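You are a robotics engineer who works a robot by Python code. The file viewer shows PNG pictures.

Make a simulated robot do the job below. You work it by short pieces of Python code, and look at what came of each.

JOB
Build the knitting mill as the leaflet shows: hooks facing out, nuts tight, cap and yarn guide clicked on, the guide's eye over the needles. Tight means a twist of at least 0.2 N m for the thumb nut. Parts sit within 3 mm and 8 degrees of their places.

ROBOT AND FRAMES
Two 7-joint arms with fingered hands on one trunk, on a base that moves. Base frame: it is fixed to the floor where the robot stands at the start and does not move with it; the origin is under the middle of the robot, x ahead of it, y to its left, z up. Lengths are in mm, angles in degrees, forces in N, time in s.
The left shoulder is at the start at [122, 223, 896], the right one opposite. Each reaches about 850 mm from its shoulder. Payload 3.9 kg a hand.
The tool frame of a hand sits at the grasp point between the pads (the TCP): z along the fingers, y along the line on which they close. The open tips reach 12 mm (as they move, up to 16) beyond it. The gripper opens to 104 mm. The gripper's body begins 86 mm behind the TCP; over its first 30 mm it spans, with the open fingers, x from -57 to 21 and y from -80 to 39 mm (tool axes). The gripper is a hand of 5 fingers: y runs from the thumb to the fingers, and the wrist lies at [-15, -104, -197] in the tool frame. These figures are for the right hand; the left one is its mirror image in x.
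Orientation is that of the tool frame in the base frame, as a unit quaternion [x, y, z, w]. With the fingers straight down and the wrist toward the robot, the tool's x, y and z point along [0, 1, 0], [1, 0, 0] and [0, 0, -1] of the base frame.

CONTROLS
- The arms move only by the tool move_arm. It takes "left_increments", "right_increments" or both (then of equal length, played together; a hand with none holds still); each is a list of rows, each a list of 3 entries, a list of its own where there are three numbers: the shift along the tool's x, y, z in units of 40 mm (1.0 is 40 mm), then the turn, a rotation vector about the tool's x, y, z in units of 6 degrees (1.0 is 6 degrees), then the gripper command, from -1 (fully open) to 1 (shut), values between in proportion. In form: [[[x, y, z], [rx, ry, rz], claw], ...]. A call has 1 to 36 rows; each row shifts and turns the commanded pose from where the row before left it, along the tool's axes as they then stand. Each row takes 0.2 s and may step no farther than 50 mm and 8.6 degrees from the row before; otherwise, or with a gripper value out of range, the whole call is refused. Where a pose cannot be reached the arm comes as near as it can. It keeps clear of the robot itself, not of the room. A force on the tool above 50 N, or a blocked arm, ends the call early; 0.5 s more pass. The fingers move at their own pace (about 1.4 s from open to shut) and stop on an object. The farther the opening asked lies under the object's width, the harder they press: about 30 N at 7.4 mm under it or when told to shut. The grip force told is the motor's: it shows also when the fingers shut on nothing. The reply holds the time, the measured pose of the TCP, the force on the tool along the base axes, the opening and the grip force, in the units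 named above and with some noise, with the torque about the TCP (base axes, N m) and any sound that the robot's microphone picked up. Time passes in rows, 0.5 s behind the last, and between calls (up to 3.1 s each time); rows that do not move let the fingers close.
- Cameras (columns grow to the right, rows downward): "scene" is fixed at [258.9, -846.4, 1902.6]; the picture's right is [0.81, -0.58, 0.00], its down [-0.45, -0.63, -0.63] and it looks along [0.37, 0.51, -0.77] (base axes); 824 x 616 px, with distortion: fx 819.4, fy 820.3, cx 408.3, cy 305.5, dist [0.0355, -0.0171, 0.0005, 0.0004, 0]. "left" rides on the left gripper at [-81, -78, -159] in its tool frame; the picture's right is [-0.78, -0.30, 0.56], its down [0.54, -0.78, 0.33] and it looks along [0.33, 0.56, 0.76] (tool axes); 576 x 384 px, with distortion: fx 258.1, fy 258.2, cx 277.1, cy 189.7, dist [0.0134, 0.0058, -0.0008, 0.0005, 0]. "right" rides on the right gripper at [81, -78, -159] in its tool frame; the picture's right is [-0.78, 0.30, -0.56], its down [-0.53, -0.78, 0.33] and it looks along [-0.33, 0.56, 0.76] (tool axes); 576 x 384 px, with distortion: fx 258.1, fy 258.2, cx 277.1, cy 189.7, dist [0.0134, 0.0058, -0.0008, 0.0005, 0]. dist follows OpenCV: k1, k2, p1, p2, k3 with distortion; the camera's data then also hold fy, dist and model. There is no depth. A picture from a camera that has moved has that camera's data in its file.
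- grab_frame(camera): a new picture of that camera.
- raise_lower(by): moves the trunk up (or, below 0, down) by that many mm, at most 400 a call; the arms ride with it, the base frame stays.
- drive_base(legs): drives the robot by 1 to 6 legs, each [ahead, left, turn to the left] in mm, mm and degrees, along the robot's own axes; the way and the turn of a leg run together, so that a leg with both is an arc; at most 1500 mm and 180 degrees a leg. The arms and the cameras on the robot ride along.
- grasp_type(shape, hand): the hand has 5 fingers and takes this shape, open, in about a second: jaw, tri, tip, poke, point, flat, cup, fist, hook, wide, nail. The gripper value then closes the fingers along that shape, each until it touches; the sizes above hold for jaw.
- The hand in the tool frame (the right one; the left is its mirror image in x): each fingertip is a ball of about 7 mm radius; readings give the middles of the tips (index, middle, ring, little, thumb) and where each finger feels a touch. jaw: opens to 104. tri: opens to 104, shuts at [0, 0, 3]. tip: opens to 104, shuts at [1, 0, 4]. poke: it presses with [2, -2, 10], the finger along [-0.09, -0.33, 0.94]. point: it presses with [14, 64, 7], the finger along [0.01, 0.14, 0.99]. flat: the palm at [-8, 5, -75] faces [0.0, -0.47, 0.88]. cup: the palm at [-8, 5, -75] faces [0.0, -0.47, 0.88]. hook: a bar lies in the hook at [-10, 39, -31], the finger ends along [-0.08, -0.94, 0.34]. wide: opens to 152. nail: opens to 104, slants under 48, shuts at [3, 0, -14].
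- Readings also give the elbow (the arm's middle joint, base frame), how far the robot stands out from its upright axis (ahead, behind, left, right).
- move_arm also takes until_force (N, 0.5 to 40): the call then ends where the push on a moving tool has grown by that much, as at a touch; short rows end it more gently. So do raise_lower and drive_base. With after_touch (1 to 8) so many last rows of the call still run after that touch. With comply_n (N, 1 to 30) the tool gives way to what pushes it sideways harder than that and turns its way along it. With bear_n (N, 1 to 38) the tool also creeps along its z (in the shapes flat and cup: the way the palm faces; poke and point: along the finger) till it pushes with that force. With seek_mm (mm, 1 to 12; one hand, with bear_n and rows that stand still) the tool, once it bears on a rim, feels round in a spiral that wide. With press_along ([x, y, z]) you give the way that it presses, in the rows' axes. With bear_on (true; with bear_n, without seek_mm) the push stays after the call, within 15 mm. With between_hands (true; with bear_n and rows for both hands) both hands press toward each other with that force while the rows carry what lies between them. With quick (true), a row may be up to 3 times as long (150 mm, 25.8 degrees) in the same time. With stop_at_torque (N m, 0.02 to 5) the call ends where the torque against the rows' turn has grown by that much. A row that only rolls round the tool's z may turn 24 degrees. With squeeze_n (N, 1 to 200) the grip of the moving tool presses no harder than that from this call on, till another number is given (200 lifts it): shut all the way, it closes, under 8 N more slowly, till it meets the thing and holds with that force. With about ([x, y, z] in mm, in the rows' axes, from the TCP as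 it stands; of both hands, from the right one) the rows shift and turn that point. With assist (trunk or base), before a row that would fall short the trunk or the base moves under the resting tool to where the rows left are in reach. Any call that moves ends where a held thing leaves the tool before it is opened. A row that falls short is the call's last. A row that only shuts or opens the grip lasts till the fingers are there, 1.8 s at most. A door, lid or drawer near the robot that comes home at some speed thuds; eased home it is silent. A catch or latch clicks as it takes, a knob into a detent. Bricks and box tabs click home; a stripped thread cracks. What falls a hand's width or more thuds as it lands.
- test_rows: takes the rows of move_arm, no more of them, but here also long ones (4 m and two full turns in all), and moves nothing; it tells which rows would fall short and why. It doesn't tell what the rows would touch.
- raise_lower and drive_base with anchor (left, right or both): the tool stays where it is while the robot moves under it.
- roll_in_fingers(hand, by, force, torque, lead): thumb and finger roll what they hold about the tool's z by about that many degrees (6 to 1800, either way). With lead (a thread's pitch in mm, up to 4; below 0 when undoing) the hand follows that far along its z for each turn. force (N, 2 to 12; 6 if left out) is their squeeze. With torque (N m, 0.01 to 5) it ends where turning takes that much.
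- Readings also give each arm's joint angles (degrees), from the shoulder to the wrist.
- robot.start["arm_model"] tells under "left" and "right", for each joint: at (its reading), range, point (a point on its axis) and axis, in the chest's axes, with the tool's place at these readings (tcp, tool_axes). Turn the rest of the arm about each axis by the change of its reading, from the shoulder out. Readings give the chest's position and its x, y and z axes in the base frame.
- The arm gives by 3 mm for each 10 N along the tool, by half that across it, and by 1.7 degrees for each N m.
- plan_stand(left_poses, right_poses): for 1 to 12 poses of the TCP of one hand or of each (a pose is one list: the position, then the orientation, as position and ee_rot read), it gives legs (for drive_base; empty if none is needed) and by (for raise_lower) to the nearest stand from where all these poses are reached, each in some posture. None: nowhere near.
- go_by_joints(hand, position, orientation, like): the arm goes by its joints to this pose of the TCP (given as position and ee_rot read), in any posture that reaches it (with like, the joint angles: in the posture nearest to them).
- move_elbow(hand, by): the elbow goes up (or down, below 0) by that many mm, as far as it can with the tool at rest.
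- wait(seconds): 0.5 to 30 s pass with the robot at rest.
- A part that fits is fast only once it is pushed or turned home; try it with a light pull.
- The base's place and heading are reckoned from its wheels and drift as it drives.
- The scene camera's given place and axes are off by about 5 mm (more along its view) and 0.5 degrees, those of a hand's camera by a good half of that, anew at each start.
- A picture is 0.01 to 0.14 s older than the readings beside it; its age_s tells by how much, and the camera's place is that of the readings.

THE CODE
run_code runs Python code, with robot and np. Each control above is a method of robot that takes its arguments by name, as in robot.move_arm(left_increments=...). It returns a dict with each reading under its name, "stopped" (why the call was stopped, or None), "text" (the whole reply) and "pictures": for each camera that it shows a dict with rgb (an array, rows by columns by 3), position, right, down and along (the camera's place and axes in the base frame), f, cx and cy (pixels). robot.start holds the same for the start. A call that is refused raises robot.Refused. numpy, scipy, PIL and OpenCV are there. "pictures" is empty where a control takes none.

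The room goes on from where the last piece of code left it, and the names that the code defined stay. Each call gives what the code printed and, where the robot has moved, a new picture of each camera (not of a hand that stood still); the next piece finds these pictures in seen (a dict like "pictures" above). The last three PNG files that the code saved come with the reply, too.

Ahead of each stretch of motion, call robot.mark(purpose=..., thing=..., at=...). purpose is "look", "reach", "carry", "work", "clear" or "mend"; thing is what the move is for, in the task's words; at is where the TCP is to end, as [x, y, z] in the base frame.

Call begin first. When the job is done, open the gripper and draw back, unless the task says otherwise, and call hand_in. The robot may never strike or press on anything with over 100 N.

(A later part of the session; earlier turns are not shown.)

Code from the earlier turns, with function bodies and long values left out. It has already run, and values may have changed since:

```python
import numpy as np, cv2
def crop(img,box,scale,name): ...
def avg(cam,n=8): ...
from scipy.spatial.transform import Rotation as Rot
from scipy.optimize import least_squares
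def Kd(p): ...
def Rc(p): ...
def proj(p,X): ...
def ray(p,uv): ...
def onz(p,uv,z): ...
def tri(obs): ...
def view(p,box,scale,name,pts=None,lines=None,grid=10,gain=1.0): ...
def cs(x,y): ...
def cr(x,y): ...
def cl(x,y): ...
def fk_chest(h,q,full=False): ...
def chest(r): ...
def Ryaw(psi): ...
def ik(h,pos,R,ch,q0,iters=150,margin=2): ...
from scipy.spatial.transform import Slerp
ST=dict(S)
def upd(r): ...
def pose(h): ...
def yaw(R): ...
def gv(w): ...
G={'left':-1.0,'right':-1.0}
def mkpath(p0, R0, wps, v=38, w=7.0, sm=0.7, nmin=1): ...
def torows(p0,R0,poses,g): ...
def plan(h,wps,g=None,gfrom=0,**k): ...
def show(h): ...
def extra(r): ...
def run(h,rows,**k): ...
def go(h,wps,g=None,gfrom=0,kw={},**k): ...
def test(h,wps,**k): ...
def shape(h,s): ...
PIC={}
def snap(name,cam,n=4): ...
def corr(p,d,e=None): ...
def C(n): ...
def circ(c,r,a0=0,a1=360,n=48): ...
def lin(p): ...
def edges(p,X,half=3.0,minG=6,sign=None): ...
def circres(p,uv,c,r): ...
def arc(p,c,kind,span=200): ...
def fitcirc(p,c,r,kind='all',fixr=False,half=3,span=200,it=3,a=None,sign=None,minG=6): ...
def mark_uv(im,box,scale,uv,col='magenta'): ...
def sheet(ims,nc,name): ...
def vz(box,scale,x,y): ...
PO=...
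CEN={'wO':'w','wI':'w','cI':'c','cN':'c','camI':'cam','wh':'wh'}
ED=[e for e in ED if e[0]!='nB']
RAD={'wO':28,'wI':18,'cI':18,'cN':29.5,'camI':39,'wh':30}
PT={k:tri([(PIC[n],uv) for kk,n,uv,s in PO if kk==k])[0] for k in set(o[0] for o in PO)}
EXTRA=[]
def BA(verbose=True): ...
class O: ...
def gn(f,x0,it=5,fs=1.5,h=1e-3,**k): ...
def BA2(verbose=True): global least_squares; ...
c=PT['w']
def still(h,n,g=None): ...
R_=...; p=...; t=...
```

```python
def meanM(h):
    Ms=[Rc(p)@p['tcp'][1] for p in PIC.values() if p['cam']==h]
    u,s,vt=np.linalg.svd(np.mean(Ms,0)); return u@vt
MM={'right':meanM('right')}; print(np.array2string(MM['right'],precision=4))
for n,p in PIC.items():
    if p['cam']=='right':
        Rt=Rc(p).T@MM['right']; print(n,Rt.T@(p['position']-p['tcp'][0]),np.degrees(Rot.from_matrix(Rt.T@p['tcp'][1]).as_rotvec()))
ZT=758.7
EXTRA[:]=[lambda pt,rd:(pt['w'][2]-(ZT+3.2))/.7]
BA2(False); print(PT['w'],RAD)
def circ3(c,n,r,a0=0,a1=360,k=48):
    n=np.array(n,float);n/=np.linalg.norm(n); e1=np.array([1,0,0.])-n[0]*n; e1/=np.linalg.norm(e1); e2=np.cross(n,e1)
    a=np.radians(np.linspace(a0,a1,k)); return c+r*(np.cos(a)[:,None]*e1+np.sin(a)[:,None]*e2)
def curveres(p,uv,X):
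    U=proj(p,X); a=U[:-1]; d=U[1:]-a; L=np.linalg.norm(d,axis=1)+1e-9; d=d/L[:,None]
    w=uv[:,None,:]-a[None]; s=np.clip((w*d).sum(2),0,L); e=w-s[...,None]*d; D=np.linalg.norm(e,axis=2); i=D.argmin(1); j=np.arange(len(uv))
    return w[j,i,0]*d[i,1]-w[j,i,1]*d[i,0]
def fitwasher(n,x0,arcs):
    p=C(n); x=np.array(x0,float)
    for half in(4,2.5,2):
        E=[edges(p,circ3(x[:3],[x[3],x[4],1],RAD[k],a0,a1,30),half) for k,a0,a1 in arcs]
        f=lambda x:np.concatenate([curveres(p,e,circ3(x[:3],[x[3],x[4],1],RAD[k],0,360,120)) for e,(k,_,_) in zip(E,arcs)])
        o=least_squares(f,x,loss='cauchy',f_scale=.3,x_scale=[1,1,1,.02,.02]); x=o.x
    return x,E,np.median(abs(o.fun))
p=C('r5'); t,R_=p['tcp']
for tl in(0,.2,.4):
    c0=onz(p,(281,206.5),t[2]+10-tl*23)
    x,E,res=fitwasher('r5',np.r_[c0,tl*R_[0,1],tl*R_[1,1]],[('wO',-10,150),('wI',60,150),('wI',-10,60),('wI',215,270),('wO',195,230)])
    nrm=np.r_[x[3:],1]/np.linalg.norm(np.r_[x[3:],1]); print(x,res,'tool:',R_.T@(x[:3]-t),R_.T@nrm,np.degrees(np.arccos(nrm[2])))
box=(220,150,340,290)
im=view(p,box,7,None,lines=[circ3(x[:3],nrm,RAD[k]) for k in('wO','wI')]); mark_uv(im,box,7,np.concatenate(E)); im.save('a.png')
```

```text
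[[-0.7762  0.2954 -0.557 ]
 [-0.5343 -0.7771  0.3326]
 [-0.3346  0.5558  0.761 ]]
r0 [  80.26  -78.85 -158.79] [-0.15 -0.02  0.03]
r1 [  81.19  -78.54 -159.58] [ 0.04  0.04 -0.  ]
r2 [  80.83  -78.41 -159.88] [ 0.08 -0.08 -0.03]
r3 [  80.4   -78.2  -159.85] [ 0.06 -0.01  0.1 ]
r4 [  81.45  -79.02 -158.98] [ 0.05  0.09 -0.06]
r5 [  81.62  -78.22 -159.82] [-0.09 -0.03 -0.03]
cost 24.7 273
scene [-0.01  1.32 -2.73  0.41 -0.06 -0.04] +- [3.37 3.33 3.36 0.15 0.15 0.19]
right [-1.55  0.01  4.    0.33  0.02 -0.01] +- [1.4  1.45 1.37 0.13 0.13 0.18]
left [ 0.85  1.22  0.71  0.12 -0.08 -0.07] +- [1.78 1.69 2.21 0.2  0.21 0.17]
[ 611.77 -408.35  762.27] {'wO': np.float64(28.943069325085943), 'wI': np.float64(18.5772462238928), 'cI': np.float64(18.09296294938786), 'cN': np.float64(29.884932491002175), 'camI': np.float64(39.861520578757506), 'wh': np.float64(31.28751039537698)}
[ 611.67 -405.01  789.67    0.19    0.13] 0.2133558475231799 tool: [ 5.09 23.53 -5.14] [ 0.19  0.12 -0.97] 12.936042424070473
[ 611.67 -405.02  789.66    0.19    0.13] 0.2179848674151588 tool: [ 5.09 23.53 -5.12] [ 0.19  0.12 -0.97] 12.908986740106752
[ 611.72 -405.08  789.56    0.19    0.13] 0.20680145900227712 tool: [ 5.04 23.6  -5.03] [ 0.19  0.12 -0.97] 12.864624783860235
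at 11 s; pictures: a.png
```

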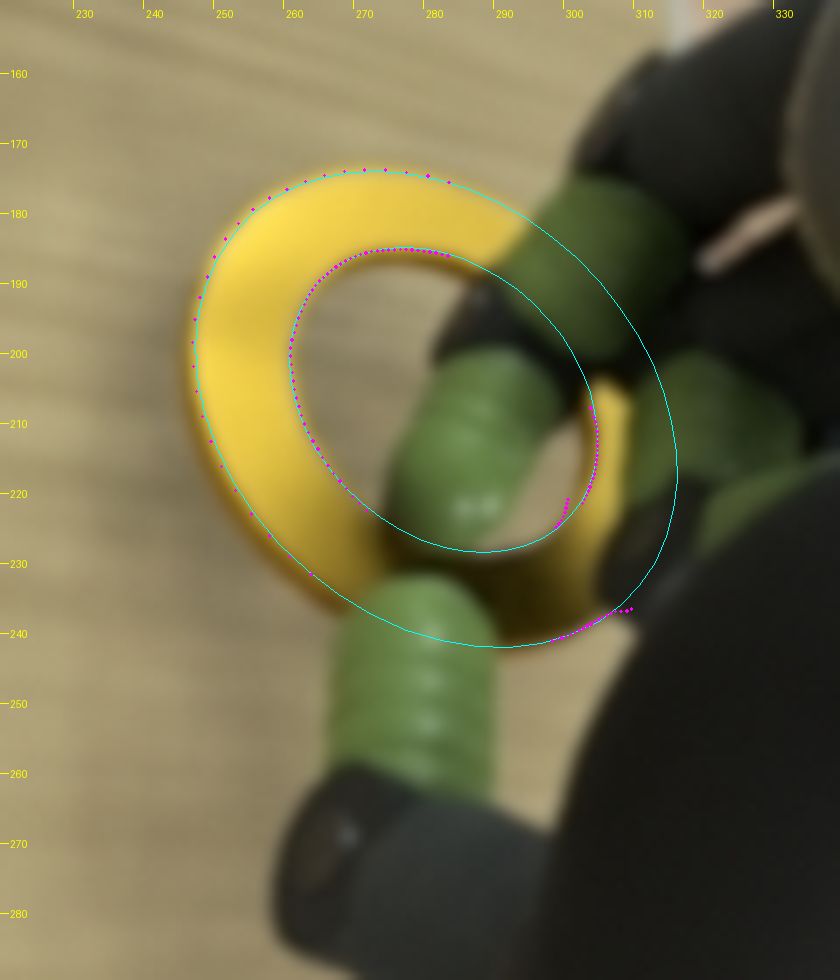

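```python
WT=R_.T@(x[:3]-t); WN=R_.T@nrm
X=tri([(C('sc1'),vz((195,295),7,577,420)),(C('r0'),vz((0,0),6,118,562))]); print(X)
PT['sp']=X[0]; RAD['spT']=17.; CEN['spT']='sp'
ims=[]
for n in('sc1','r0'):
    p=C(n); cc,rr,e,res=fitcirc(p,PT['sp'],17,'far',half=2.5,span=180); print(n,cc,rr,len(e),res)
    u=proj(p,cc)[0]; box=(max(0,int(u[0]-30)),int(u[1]-30),max(0,int(u[0]-30))+60,int(u[1]+30))
    im=view(p,box,9,None,grid=0,lines=[circ(cc,rr),circ(cc-[0,0,25],18)]); mark_uv(im,box,9,e); ims.append(im)
sheet(ims,2,'a.png')
print('axle',tri([(C('sc2'),(302,391.5)),(C('r0'),vz((0,0),6,523,812))]))
def level(R,nt):
    # smallest turn of the tool that brings the tool-frame vector nt to straight up
    a=R@nt; ax=np.cross(a,[0,0,1]); s=np.linalg.norm(ax)
    return Rot.from_rotvec(ax/max(s,1e-9)*np.arctan2(s,a[2])).as_matrix()@R
Rw=level(Ryaw(-45),WN)
hov=np.array([PT['sp'][0],PT['sp'][1]-35,PT['sp'][2]+45])-Rw@WT; print(hov)
test('right',[(pose('right')[0]+[-10,40,60],None),(hov,Rw),(PT['sp']-Rw@WT,Rw)])
```

```text
(array([542.44, -84.18, 801.64]), array([-0.01,  0.14,  0.  , -0.1 ]))
sc1 [542.3  -84.05 801.64] 17.630493417516963 46 0.207469787142207
r0 [543.46 -85.75 801.64] 17.471755276543732 36 0.06099011730961399
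axle (array([ 540.91, -166.12,  796.64]), array([ 0.25, -0.71, -0.09,  0.65]))
[ 523.7  -105.67  838.02]
every row is in reach
right fingertips at the last pose, as now bent (base frame): [[530.0, -75.0, 806.0], [504.0, -79.0, 845.0], [489.0, -88.0, 847.0], [480.0, -97.0, 851.0], [515.0, -62.0, 805.0]]
at 11 s; pictures: scene, a.png
```

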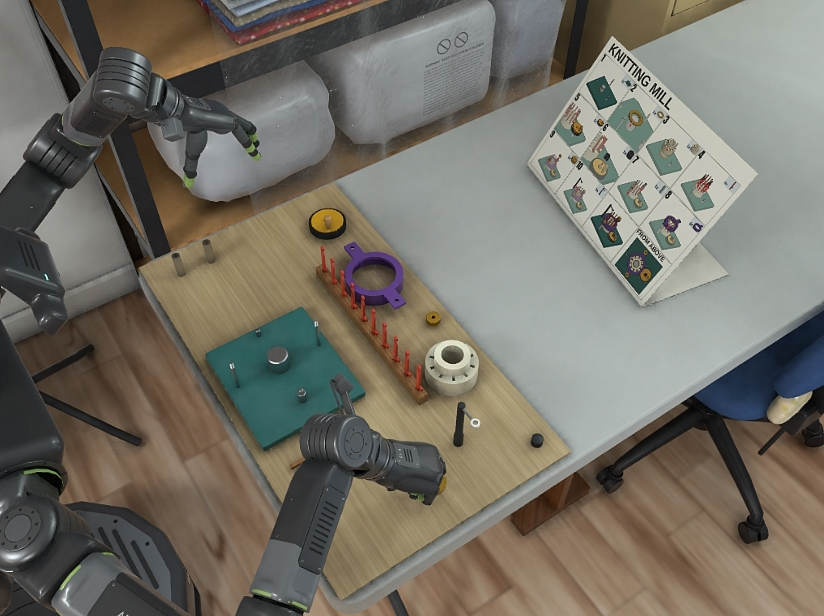

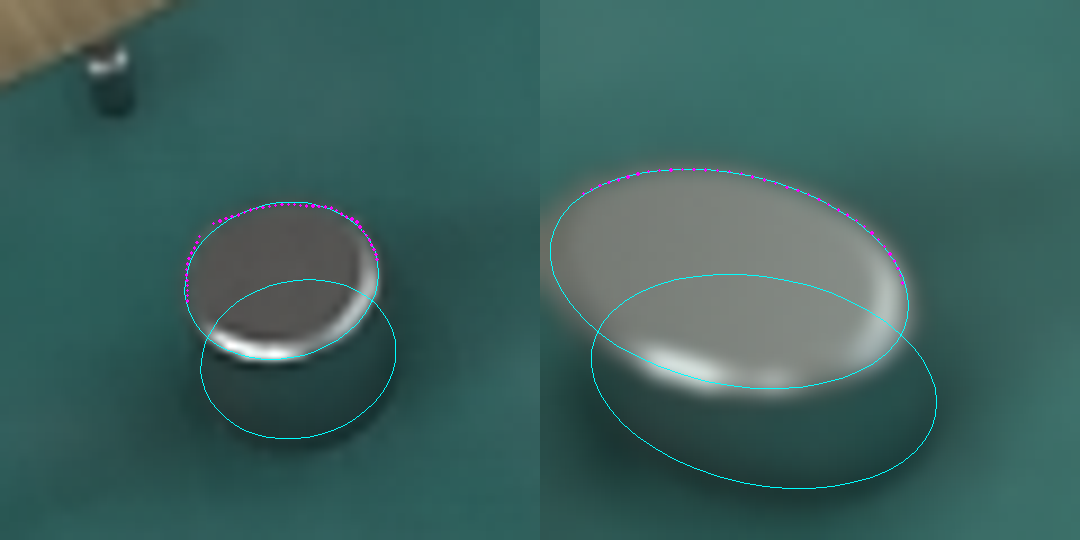

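```python
robot.mark(purpose='carry',thing='washer',at=(PT['sp']-Rw@WT).tolist())
r=go('right',[(pose('right')[0]+[-10,50,55],None),(hov,Rw)],v=26,sm=1.0)
print(hov,ST['right_fingertips'])
p=snap('r6','right'); t,R_=p['tcp']; print(R_.T@(p['position']-t))
view(C('r6'),(160,130,360,330),6,'a.png',lines=[circ(PT['sp'],17.5)]+[circ3(t+R_@WT,R_@WN,RAD[k]) for k in('wO','wI')])
```

```text
right pos [ 523.2 -106.   833.3] yaw -45.5 tilt 12.8 F [0.0, 0.2, -1.0] T [-0.01, 0.0, -0.01] w 3.8 grip 5.7 q [149.3, 26.2, -102.7, 121.8, -98.3, 102.1, -42.6] stop None
  >> right_touch: [[0.6, 2.7, -7.5], -, -, -, [-0.6, -6.4, -7.3]] | right joints allow a turn about the tool's z of: [250.0, -100.0]
[ 523.7  -105.67  838.02] [[4.7, 6.9, -13.2], [-9.6, -2.8, -56.7], [-24.7, -5.0, -63.8], [-37.0, -5.3, -69.2], [1.4, -13.4, -15.1]]
[  83.03  -78.46 -159.88]
at 15 s; pictures: scene, right, a.png
```

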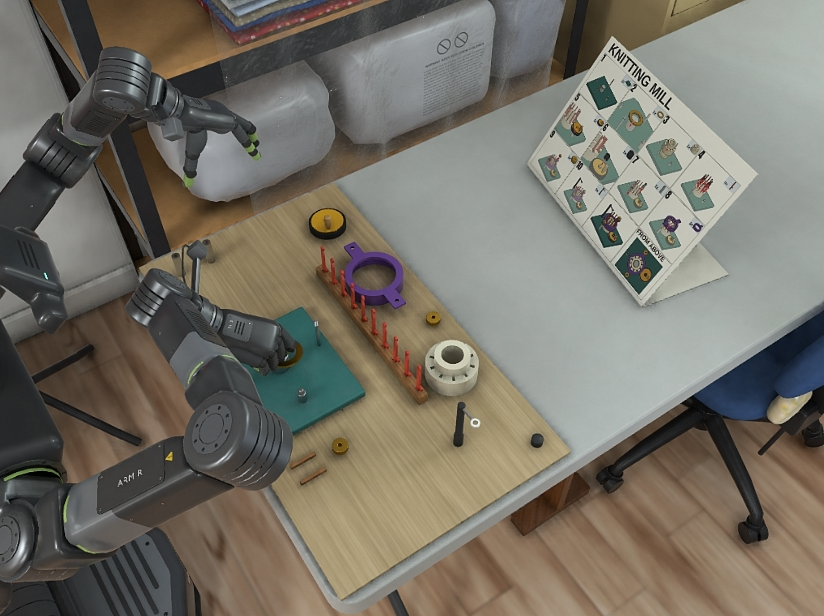

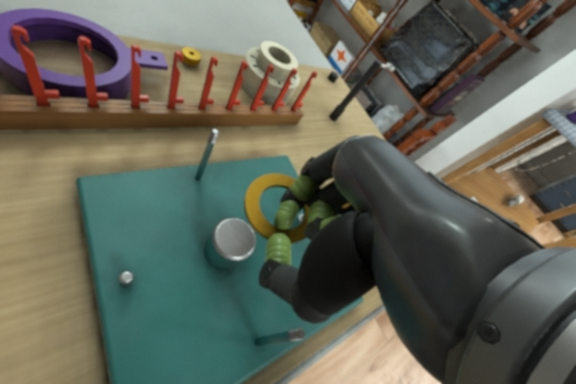

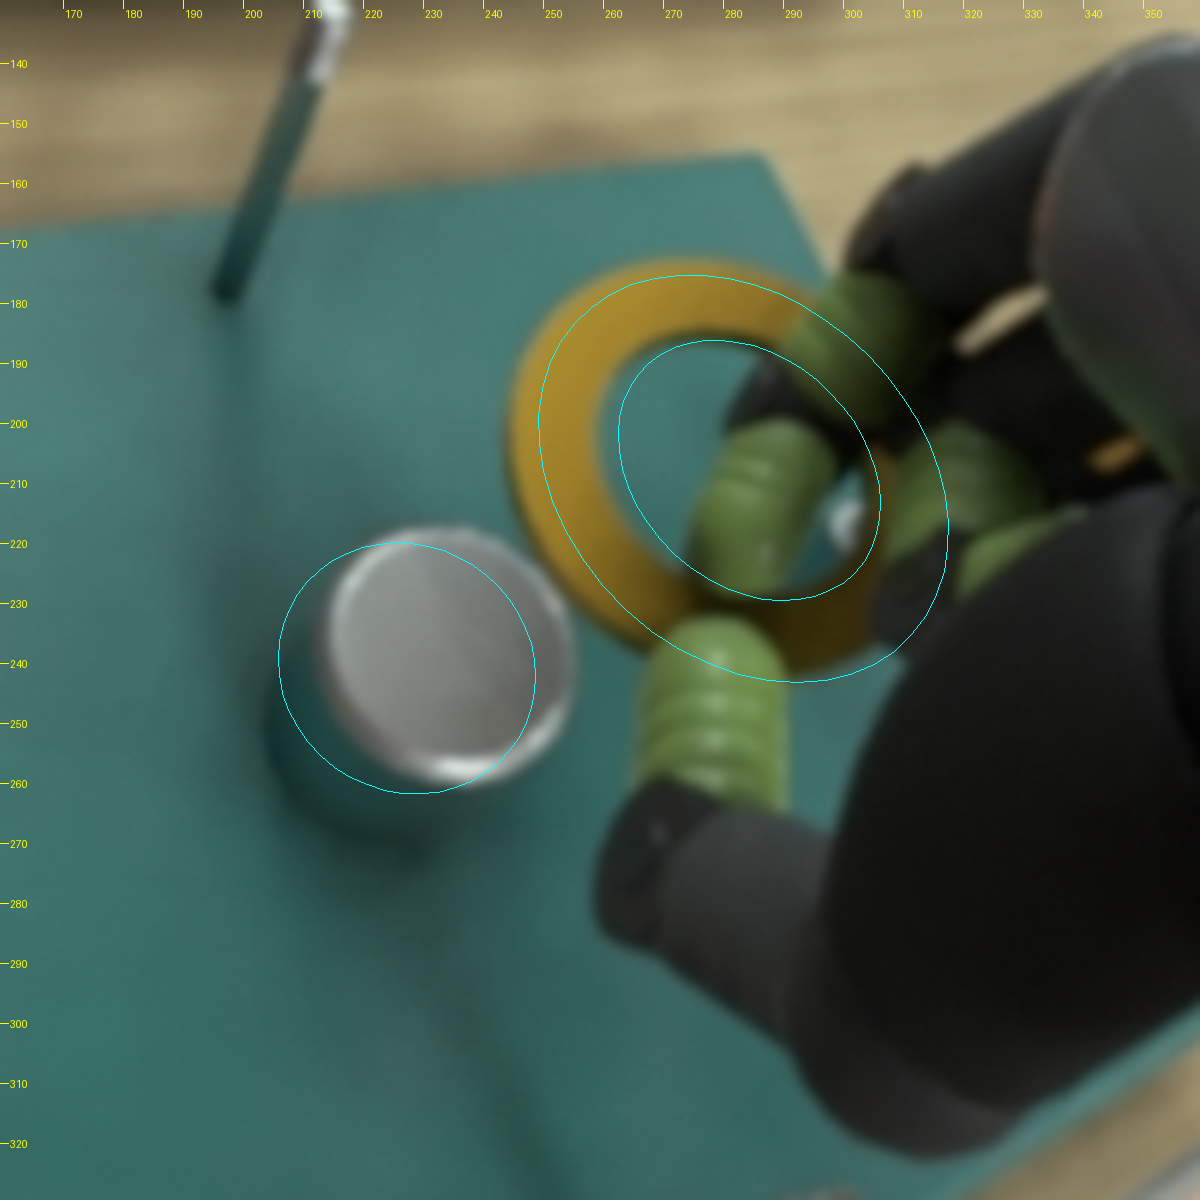

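```python
p=C('r6')
L=[circ(PT['c'],RAD['cI']),circ(PT['c'],RAD['cN']),circ(PT['cam'],RAD['camI'])]
view(p,(0,0,200,190),6,'a.png',lines=L,pts=[PT[k] for k in('nutA','camHoleR','studFar','studFarB','eye','guideTop')])
view(p,(190,20,410,190),6,'b.png',lines=L,pts=[PT[k] for k in('nutA','camHoleR','studFar','studFarB','eye','guideTop')])
view(p,(100,250,320,384),6,'c.png')
```

```text
at 15 s; pictures: a.png, b.png, c.png
```

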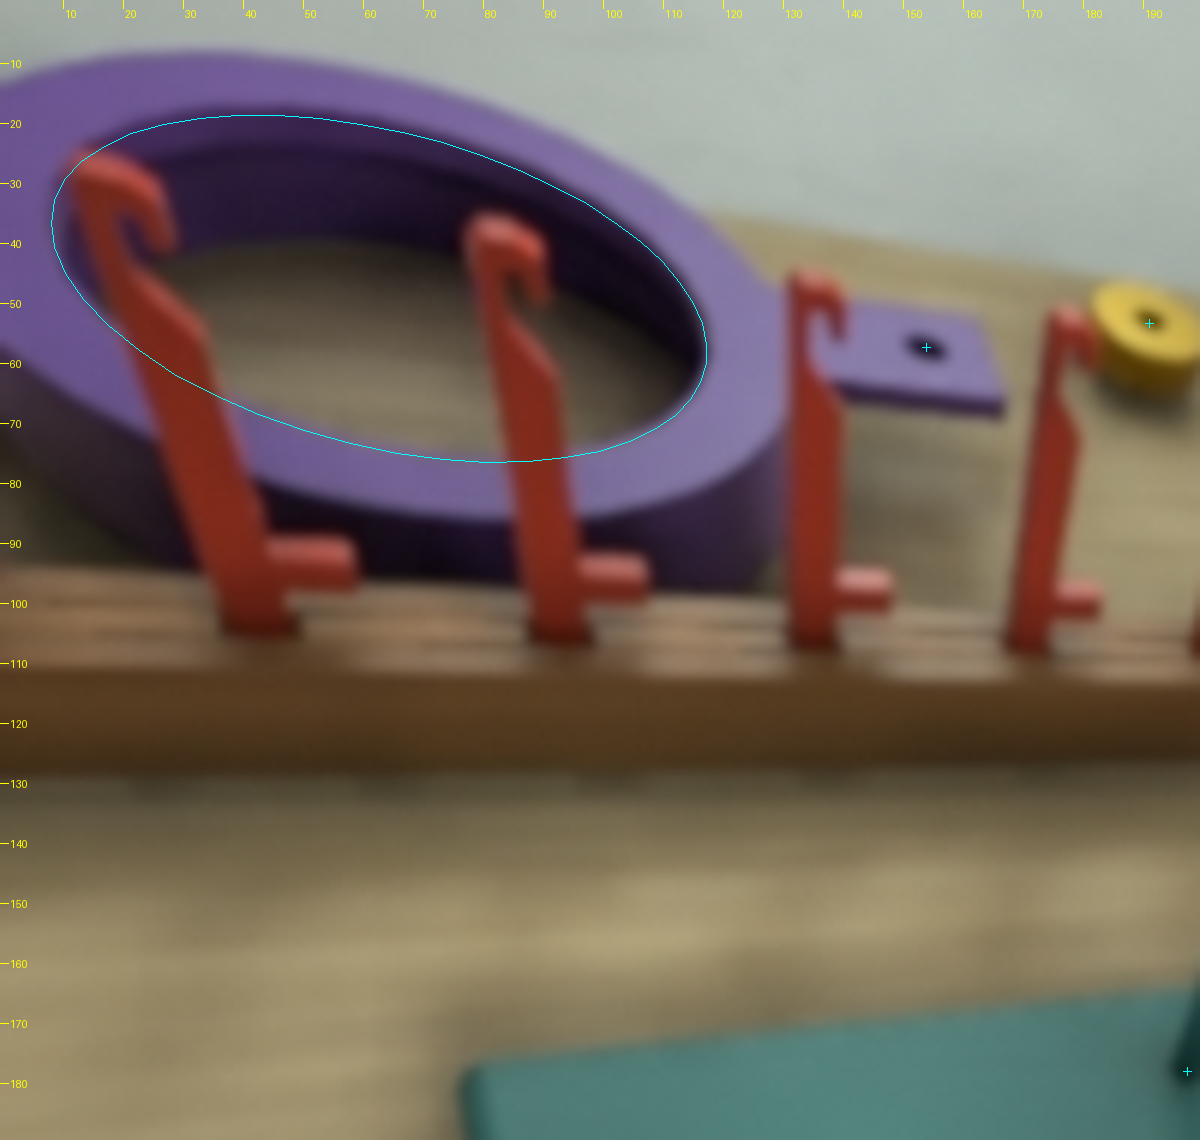

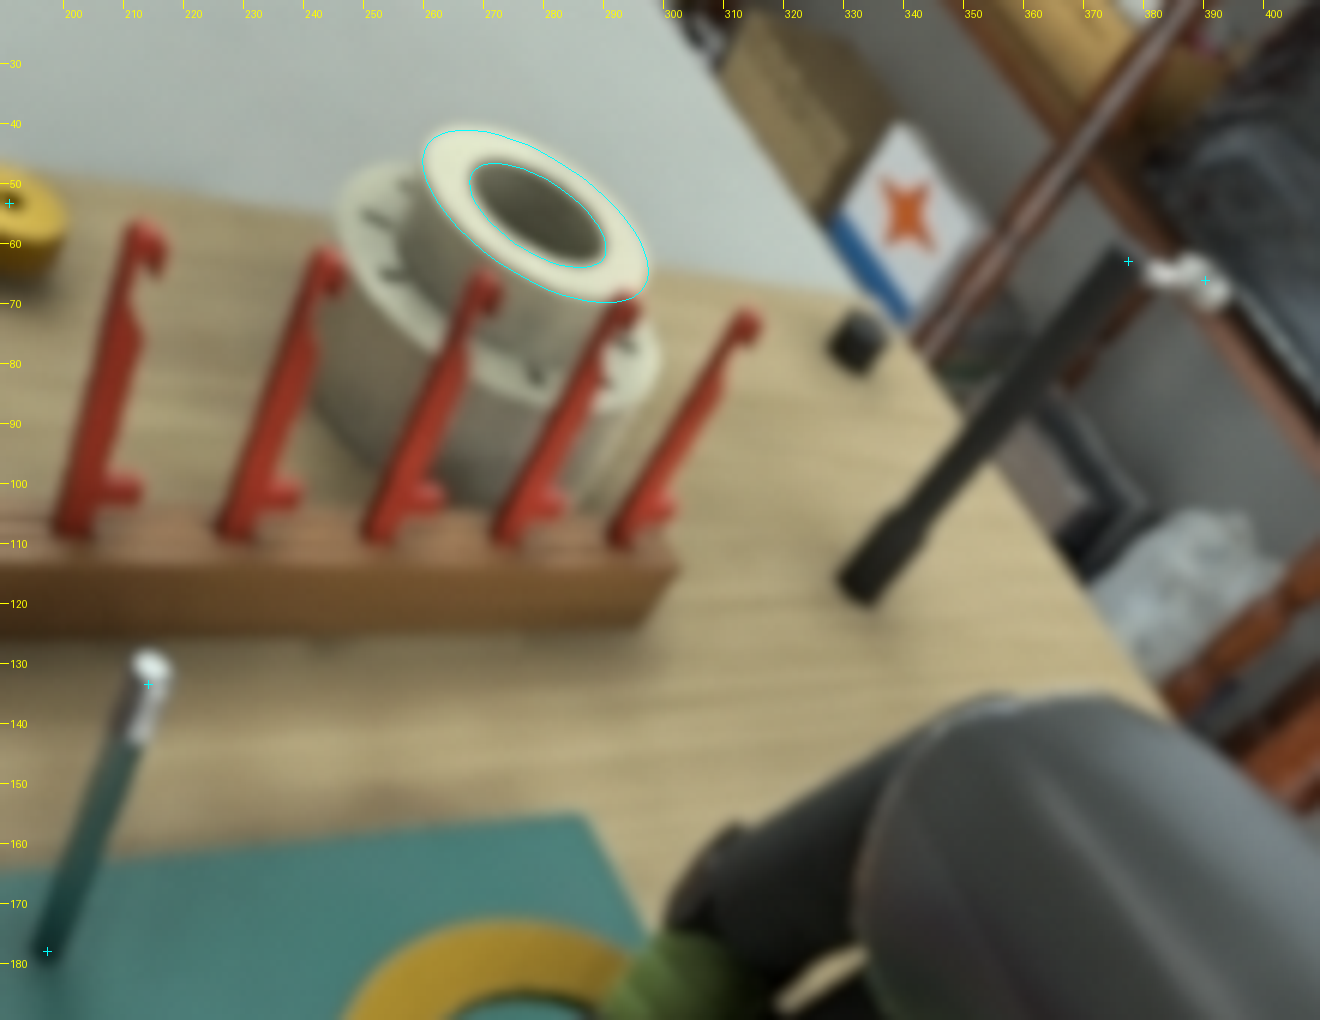

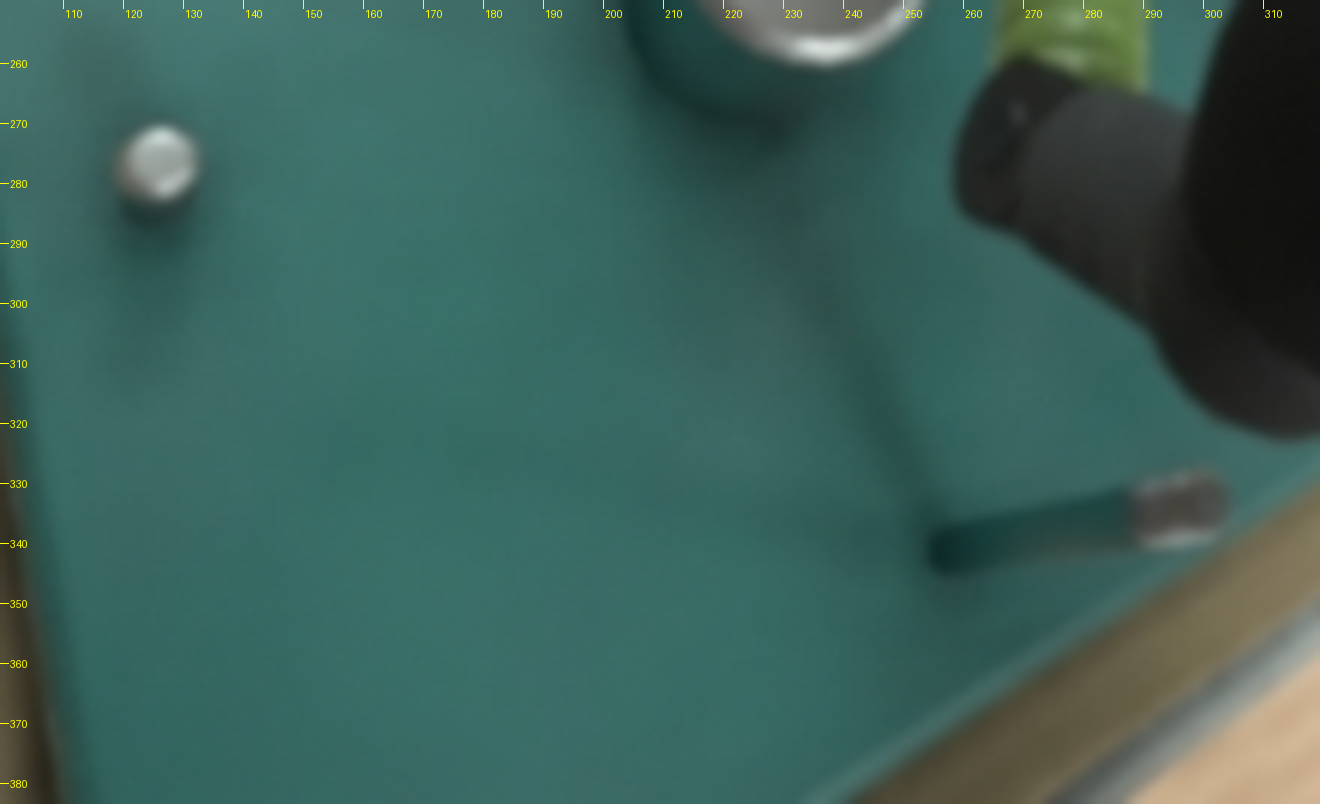

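```python
PO+=[('nutA','r6',np.array(vz((0,0),6,1150,321)),.4),('camHoleR','r6',np.array(vz((0,0),6,926,348)),.4),
('studFarB','r6',np.array(vz((190,20),6,47,950)),.8),('studFar','r6',np.array(vz((190,20),6,151,664)),.6),('eye','r6',np.array(vz((190,20),6,1203,281)),.8)]
PO=[o for o in PO if not(o[0]=='studFar' and o[1] in('sc0','r0','l0'))]
PO+=[('studFar','sc1',np.array(vz((195,295),7,848,187)),.5),('studFar','r0',np.array(vz((0,0),6,404,270)),.6),('studFar','l0',np.array(cl(974,485)),.6),
('studNear','sc1',np.array(vz((195,295),7,257,480)),.5),('studNear','r6',np.array(vz((100,250),6,1200,503)),.7),
('studNearB','sc1',np.array(vz((195,295),7,301,637)),.7),('studNearB','r6',np.array(vz((100,250),6,950,553)),.7),
('peg','sc1',np.array(vz((195,295),7,441,248)),.5),('peg','r6',np.array(vz((100,250),6,162,162)),.4),('peg','l0',np.array(cl(856,850)),.5)]
for k in('studNear','studNearB','peg'): PT[k]=tri([(C(n),uv) for kk,n,uv,s in PO if kk==k])[0]
p=C('r6')
for k in('cI','cN','camI'):
    cc,rr,e,res=fitcirc(p,PT[CEN[k]],RAD[k],'all',half=2.5); print(k,cc,rr,len(e),res); ED.append((k,'r6',e))
PT['sp']=tri([(C('sc1'),vz((195,295),7,577,420)),(C('r0'),vz((0,0),6,118,562)),(C('r6'),(234,238.7))])[0]; print(PT['sp'])
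for n in('sc1','r0','r6'):
    cc,rr,e,res=fitcirc(C(n),PT['sp'],17.3,'all',half=2); print(n,cc,rr,len(e),res)
    if n=='r6': e6=e
    ED.append(('spT',n,e))
BA2()
p=C('r6'); t,R_=p['tcp']
x,E,res=fitwasher('r6',np.r_[onz(p,(279,205.5),(t+R_@WT)[2]),0.03,0.03],[('wO',-30,130),('wI',40,130),('wI',-30,40),('wI',195,250)])
nrm=np.r_[x[3:],1]/np.linalg.norm(np.r_[x[3:],1]); print(x,res,'tool:',R_.T@(x[:3]-t),R_.T@nrm,np.degrees(np.arccos(nrm[2])))
box=(190,150,340,290)
im=view(p,box,7,None,lines=[circ3(x[:3],nrm,RAD[k]) for k in('wO','wI')]+[circ(PT['sp'],RAD['spT']),circ(np.r_[PT['sp'][:2],775],18)]); mark_uv(im,box,7,np.concatenate(E+[e6])); im.save('a.png')
```

```text
cI [ 772.46 -260.5   815.18] 17.558458663529183 48 0.07150045093107922
cN [ 772.26 -260.41  815.18] 29.843766474684482 44 0.13396166193869263
camI [781.07 -18.75 786.42] 40.114128493943085 43 0.10336522297515023
[540.55 -86.9  806.62]
sc1 [540.92 -87.69 806.62] 17.629460883348717 47 0.09771980767335633
r0 [540.48 -88.3  806.62] 17.66852734732772 38 0.16198385254418624
r6 [541.09 -88.37 806.62] 17.557640891548353 36 0.1873092661086253
cost 37.7 369
scene [-0.37  1.94 -2.42  0.38 -0.09 -0.01] +- [3.1  2.86 2.76 0.12 0.13 0.11]
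right [-1.49 -0.62  4.23  0.4  -0.01 -0.05] +- [0.97 1.03 1.24 0.1  0.1  0.13]
left [ 1.48  0.1   0.48  0.16 -0.06 -0.03] +- [1.57 1.41 1.4  0.16 0.18 0.15]
c [ 770.97 -259.95  815.82] +- [0.94 0.93 0.94]
cam [779.28 -19.24 787.64] +- [1.12 1.07 1.13]
camHoleL [781.5   56.11 789.3 ] +- [1.61 1.41 2.14]
camHoleR [776.23 -95.27 787.94] +- [1.21 1.08 1.22]
eye [ 698.73 -403.49  868.27] +- [1.12 1.   0.94]
guideTop [ 699.9  -368.67  869.48] +- [1.5  1.1  1.31]
nB [ 543.15 -270.59  773.67] +- [1.14 1.18 1.32]
nutA [ 813.24 -153.9   773.5 ] +- [1.23 1.08 1.24]
peg [544.53 -13.43 791.29] +- [1.16 1.21 1.64]
sp [541.18 -88.44 807.19] +- [1.07 1.2  0.97]
sp1 [562.68 203.53 814.42] +- [1.64 2.98 4.64]
sp2 [503.24 206.47 813.17] +- [1.53 2.73 4.17]
studFar [617.65 -91.54 844.7 ] +- [1.06 1.12 1.1 ]
studFarB [617.05 -90.89 778.58] +- [1.19 1.22 1.45]
studNear [465.54 -84.9  842.6 ] +- [1.2  1.36 1.25]
studNearB [465.51 -84.49 778.52] +- [1.26 1.42 1.65]
w [ 612.2  -408.51  762.32] +- [1.03 1.05 0.69]
wh [786.18 150.73 778.91] +- [1.46 1.44 1.86]
{'cI': np.float64(17.8), 'cN': np.float64(29.77), 'camI': np.float64(39.89), 'spT': np.float64(17.57), 'wI': np.float64(18.57), 'wO': np.float64(28.94), 'wh': np.float64(31.24)}
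l0 [ 0.03  0.    0.    0.01 -0.   -0.  ]
r0 [ 0.06 -0.04 -0.11 -0.01 -0.   -0.02]
r1 [ 0.04  0.06  0.01  0.01 -0.01  0.  ]
r2 [-0.15 -0.09  0.07 -0.01  0.02  0.  ]
r6 [ 0.02  0.06  0.06  0.02 -0.01  0.01]
  res studFar r6 [0.35 0.58]
  res eye r6 [ 0.13 -0.53]
  res studFar sc1 [ 0.04 -0.89]
[ 543.24 -116.68  842.99   -0.06    0.03] 0.15318458359959336 tool: [ 8.07 22.62 -5.74] [ 0.17  0.05 -0.98] 3.604072856942615
at 15 s; pictures: a.png
```

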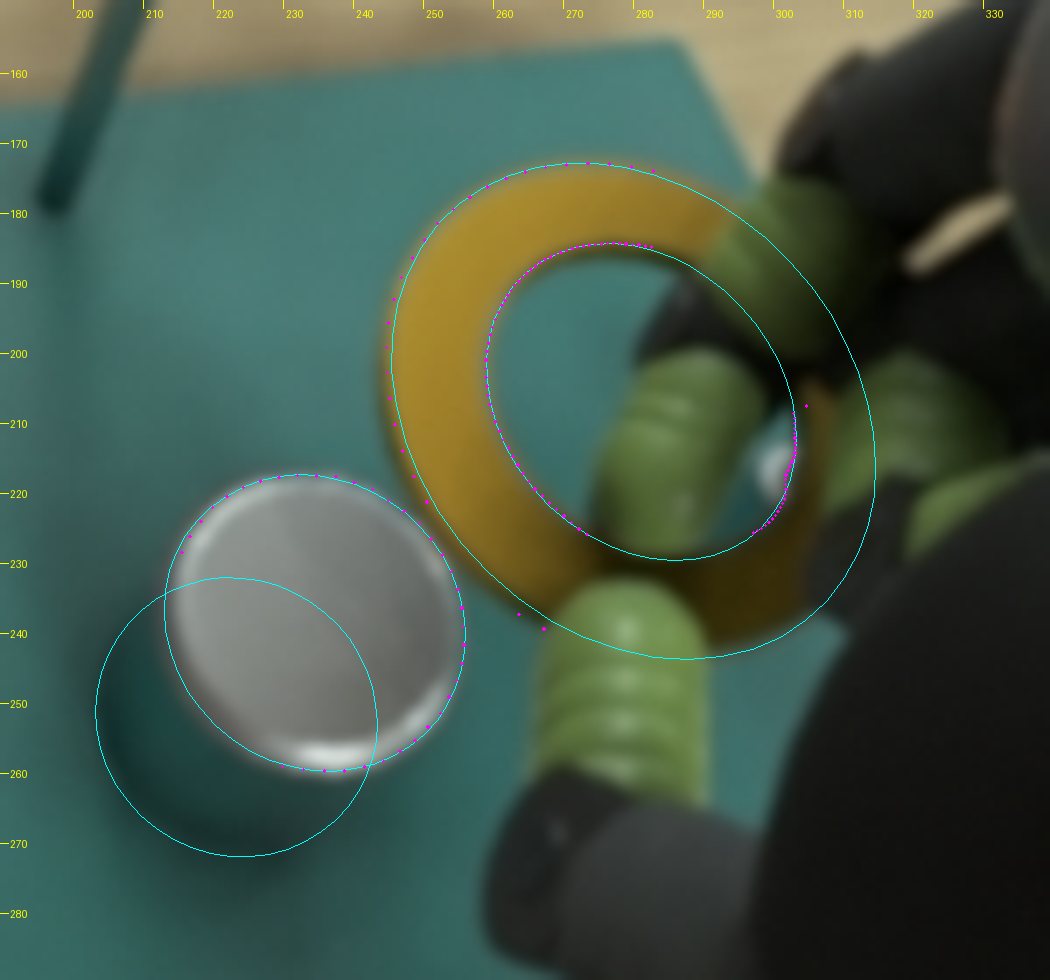

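```python
WT=R_.T@(x[:3]-t); WN=R_.T@nrm
Rn=level(R_,WN)
tg=np.r_[PT['sp'][:2],817.5]-Rn@WT
r=go('right',[(tg+[0,0,10],Rn),(tg,Rn,6)],v=14)
print(tg,ST['right_fingertips'])
p=snap('r7','right'); t,R_=p['tcp']; print(R_.T@(p['position']-t)); p=C('r7')
x,E,res=fitwasher('r7',np.r_[onz(p,(279,205.5),(t+R_@WT)[2]),0.0,0.0],[('wO',-30,130),('wI',40,130),('wI',-30,40),('wI',195,250)])
nrm=np.r_[x[3:],1]/np.linalg.norm(np.r_[x[3:],1]); print(x,res,'tool:',R_.T@(x[:3]-t),R_.T@nrm,np.degrees(np.arccos(nrm[2])))
box=(220,160,330,270)
im=view(p,box,9,None,lines=[circ3(x[:3],nrm,RAD[k]) for k in('wO','wI')]+[circ(PT['sp'],RAD['spT'])]); im.save('a.png')
view(p,box,9,'b.png',gain=1.5)
```

```text
right pos [521.4 -77.9 812.5] yaw -45.4 tilt 10.7 F [0.2, -0.8, -1.3] T [0.07, -0.01, 0.01] w 3.8 grip 5.0 q [145.9, 22.0, -102.2, 118.9, -97.1, 100.8, -40.1] stop None
  >> right_touch: [[0.6, 2.8, -7.7], -, -, -, [-1.3, -7.1, -7.1]] | right joints allow a turn about the tool's z of: [250.0, -100.0]
[520.63 -77.52 809.25] [[4.7, 6.9, -13.2], [-9.6, -2.8, -56.7], [-24.7, -5.0, -63.8], [-37.0, -5.3, -69.2], [1.4, -13.4, -15.1]]
[  81.55  -76.14 -158.67]
[542.37 -91.41 819.44  -0.01  -0.01] 0.13468955474633693 tool: [ 6.35 24.69 -4.51] [ 0.17  0.06 -0.98] 0.7050011982950154
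at 17 s; pictures: scene, right, a.png, b.png
```

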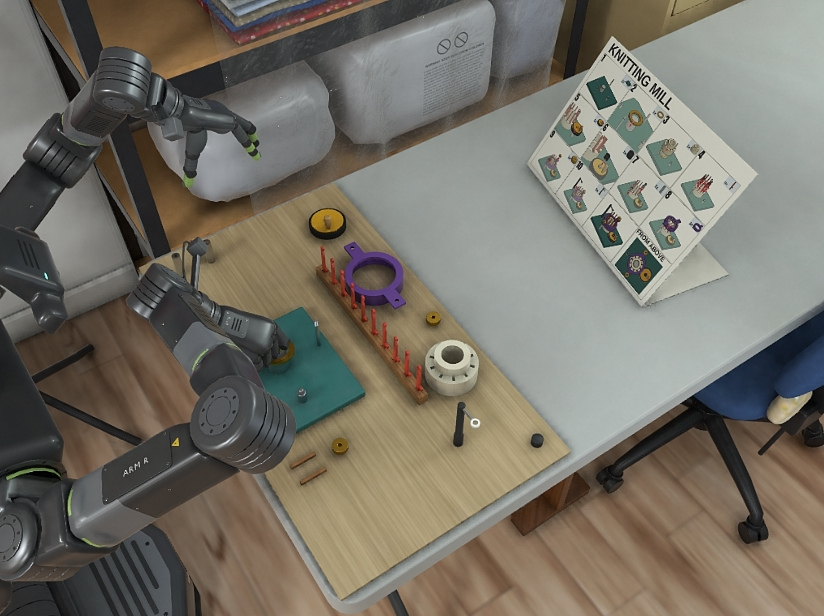

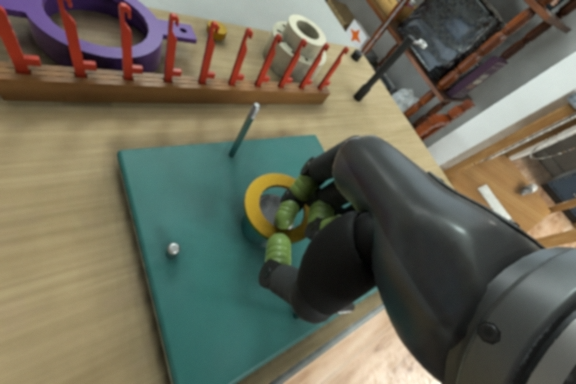

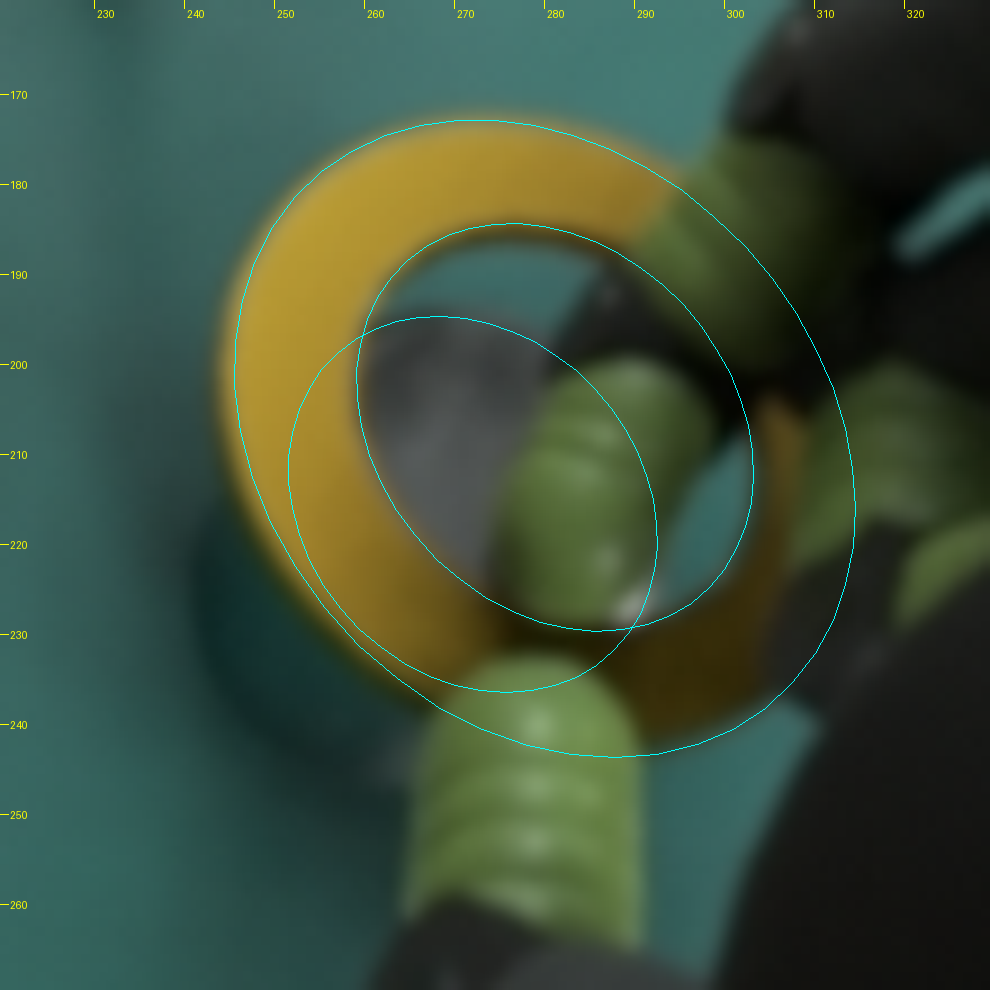

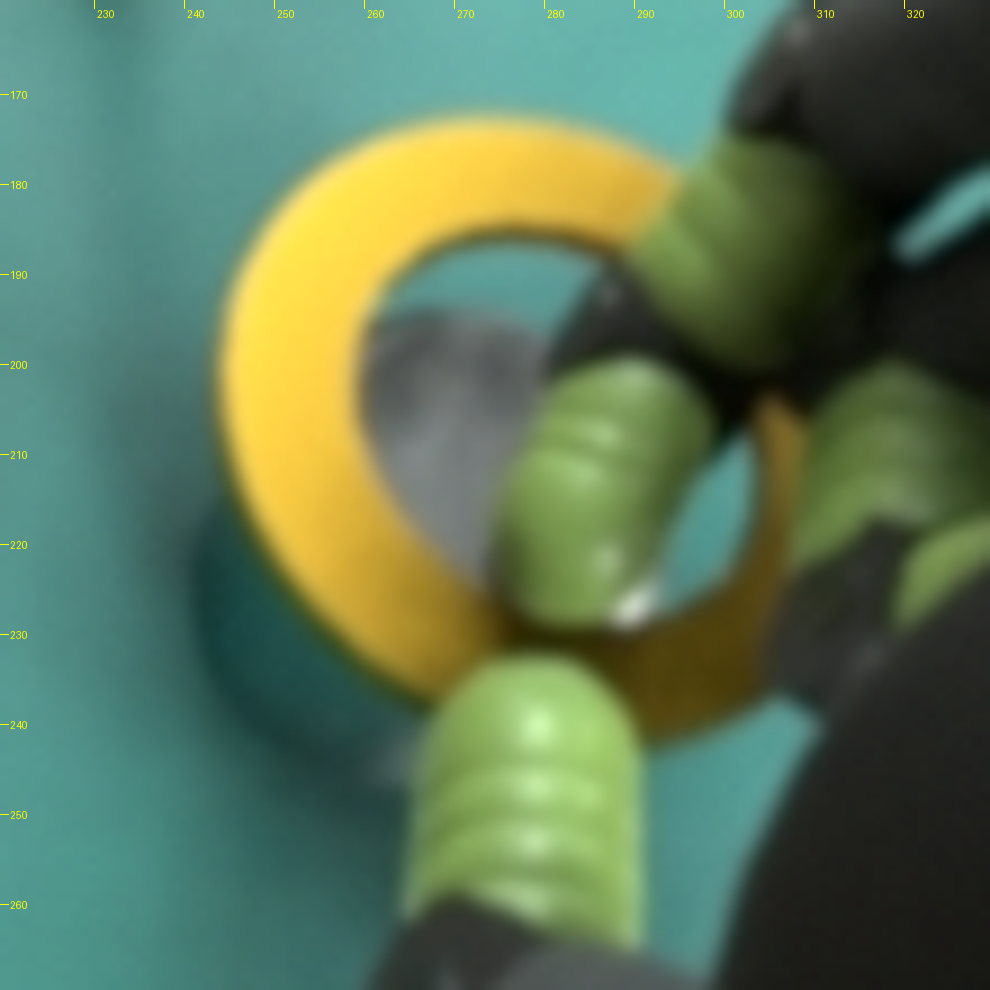

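```python
print(PIC['r7']['position'],seen['right']['position'])
for i in range(3):
    q=robot.grab_frame(camera='right')['pictures']['right']; print(q['position'],q['age_s'])
CO={'right':np.array([81,-78.3,-159.3]),'left':np.array([-81,-78.3,-159.3])}
MM['left']=np.diag([1,1,1.])@MM['right']@np.diag([-1,1,1.]); MM['left'][0]*=-1
print(MM['left'])
def campose(p,h):
    R=Rc(p).T@MM[h]; return p['position']-R@CO[h],R
for n,p in PIC.items():
    if p['cam']!='scene': print(n,campose(p,p['cam'])[0],p['tcp'][0])
print(campose(q,'right')[0])
ql=robot.grab_frame(camera='left')['pictures']['left']; print(campose(ql,'left')[0],ST['left_position'])
```

```text
[498.4  19.6 978.6] [498.4  19.6 978.6]
[498.4  19.6 978.6] 0.125
[498.4  19.6 978.6] 0.125
[498.4  19.6 978.6] 0.125
[[-0.78 -0.3   0.56]
 [ 0.53 -0.78  0.33]
 [ 0.33  0.56  0.76]]
r0 [ 436.35 -371.24 1044.  ] [ 436.9 -370.5 1044.5]
l0 [ 598.96  135.07 1022.02] [ 598.3  135.8 1020. ]
r1 [ 588.56 -390.33  834.08] [ 588.7 -390.6  833.8]
r2 [ 592.12 -401.41  763.28] [ 592.3 -401.3  762.7]
r3 [ 588.73 -399.78  752.85] [ 588.9 -399.2  752.3]
r4 [ 589.34 -399.79  752.38] [ 589.8 -400.5  752.7]
r5 [ 588.53 -399.17  785.02] [ 588.2 -399.7  784.5]
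r6 [ 524.7  -104.62  834.38] [ 523.2 -106.   833.3]
r7 [523.31 -79.07 812.13] [521.4 -77.9 812.5]
[523.31 -79.07 812.13]
[ 598.53  135.97 1021.61] [597.9, 137.1, 1020.2]
at 17 s; pictures: none, as the robot has not moved
```

```python
def pose(h): return campose(robot.grab_frame(camera=h)['pictures'][h],h)
def show(h):
    p,R=pose(h); tilt=np.degrees(np.arccos(min(1,-R[2,2])))
    print(h,'pos',p,'read',ST[h+'_position'],'yaw %.1f tilt %.1f'%(yaw(R),tilt),'F',ST[h+'_wrist_force'],'T',ST[h+'_wrist_torque'],'w',ST[h+'_gripper_width'],'grip',ST[h+'_finger_force'],'q',ST[h+'_joint angles'],'stop',ST['stopped'])
def rel(h,d,n=2,hold=2,rot=None,g=None,**k):
    t,R=pose(h); d=np.array(d,float); gg=G[h] if g is None else g
    Rn=R if rot is None else Rot.from_rotvec(np.radians(rot)).as_matrix()@R
    sl=Slerp([0,1],Rot.from_matrix([R,Rn]))
    rows=torows(t,R,[(t+d*(i+1)/n,sl((i+1)/n).as_matrix()) for i in range(n)],gg)+still(h,hold,gg)
    r=run(h,rows,**k); print('   asked',d,'went',pose(h)[0]-t); return r
def lookwasher(n):
    snap(n,'right'); p=C(n); t,R_=p['tcp']
    x,E,res=fitwasher(n,np.r_[onz(p,(279,205.5),t[2]+7.3),0.0,0.0],[('wO',-30,130),('wI',40,130),('wI',-30,40),('wI',195,250)])
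    nrm=np.r_[x[3:],1]/np.linalg.norm(np.r_[x[3:],1]); print(x,res,'tool:',R_.T@(x[:3]-t),np.degrees(np.arccos(nrm[2])))
    box=(220,160,330,270)
    view(p,box,9,'a.png',lines=[circ3(x[:3],nrm,RAD[k]) for k in('wO','wI')]+[circ(PT['sp'],RAD['spT'])],gain=1.3)
    return x
rel('right',[-1.1,2.8,-5],n=3)
x=lookwasher('r8')
```

```text
right pos [520.72 -74.68 807.42] read [521.2, -74.9, 809.1] yaw -45.4 tilt 10.6 F [-0.5, -0.1, 0.0] T [-0.01, 0.02, 0.04] w 3.8 grip 4.6 q [145.4, 21.4, -102.3, 119.1, -97.4, 100.8, -39.2] stop None
  >> left_mean force: [-0.16, 0.24, -0.02] | right_mean force: [0.21, 0.11, -0.65] | right_touch: [[0.1, 2.3, -8.1], -, -, -, [-0.4, -7.0, -6.0]] | right joints allow a turn about the tool's z of: [250.0, -100.0]
   asked [-1.1  2.8 -5. ] went [-2.59  4.39 -4.71]
[539.51 -86.39 815.54   0.01   0.  ] 0.2666232032291751 tool: [ 6.29 21.95 -5.89] 0.5203192390537644
at 18 s; pictures: scene, right, a.png
```

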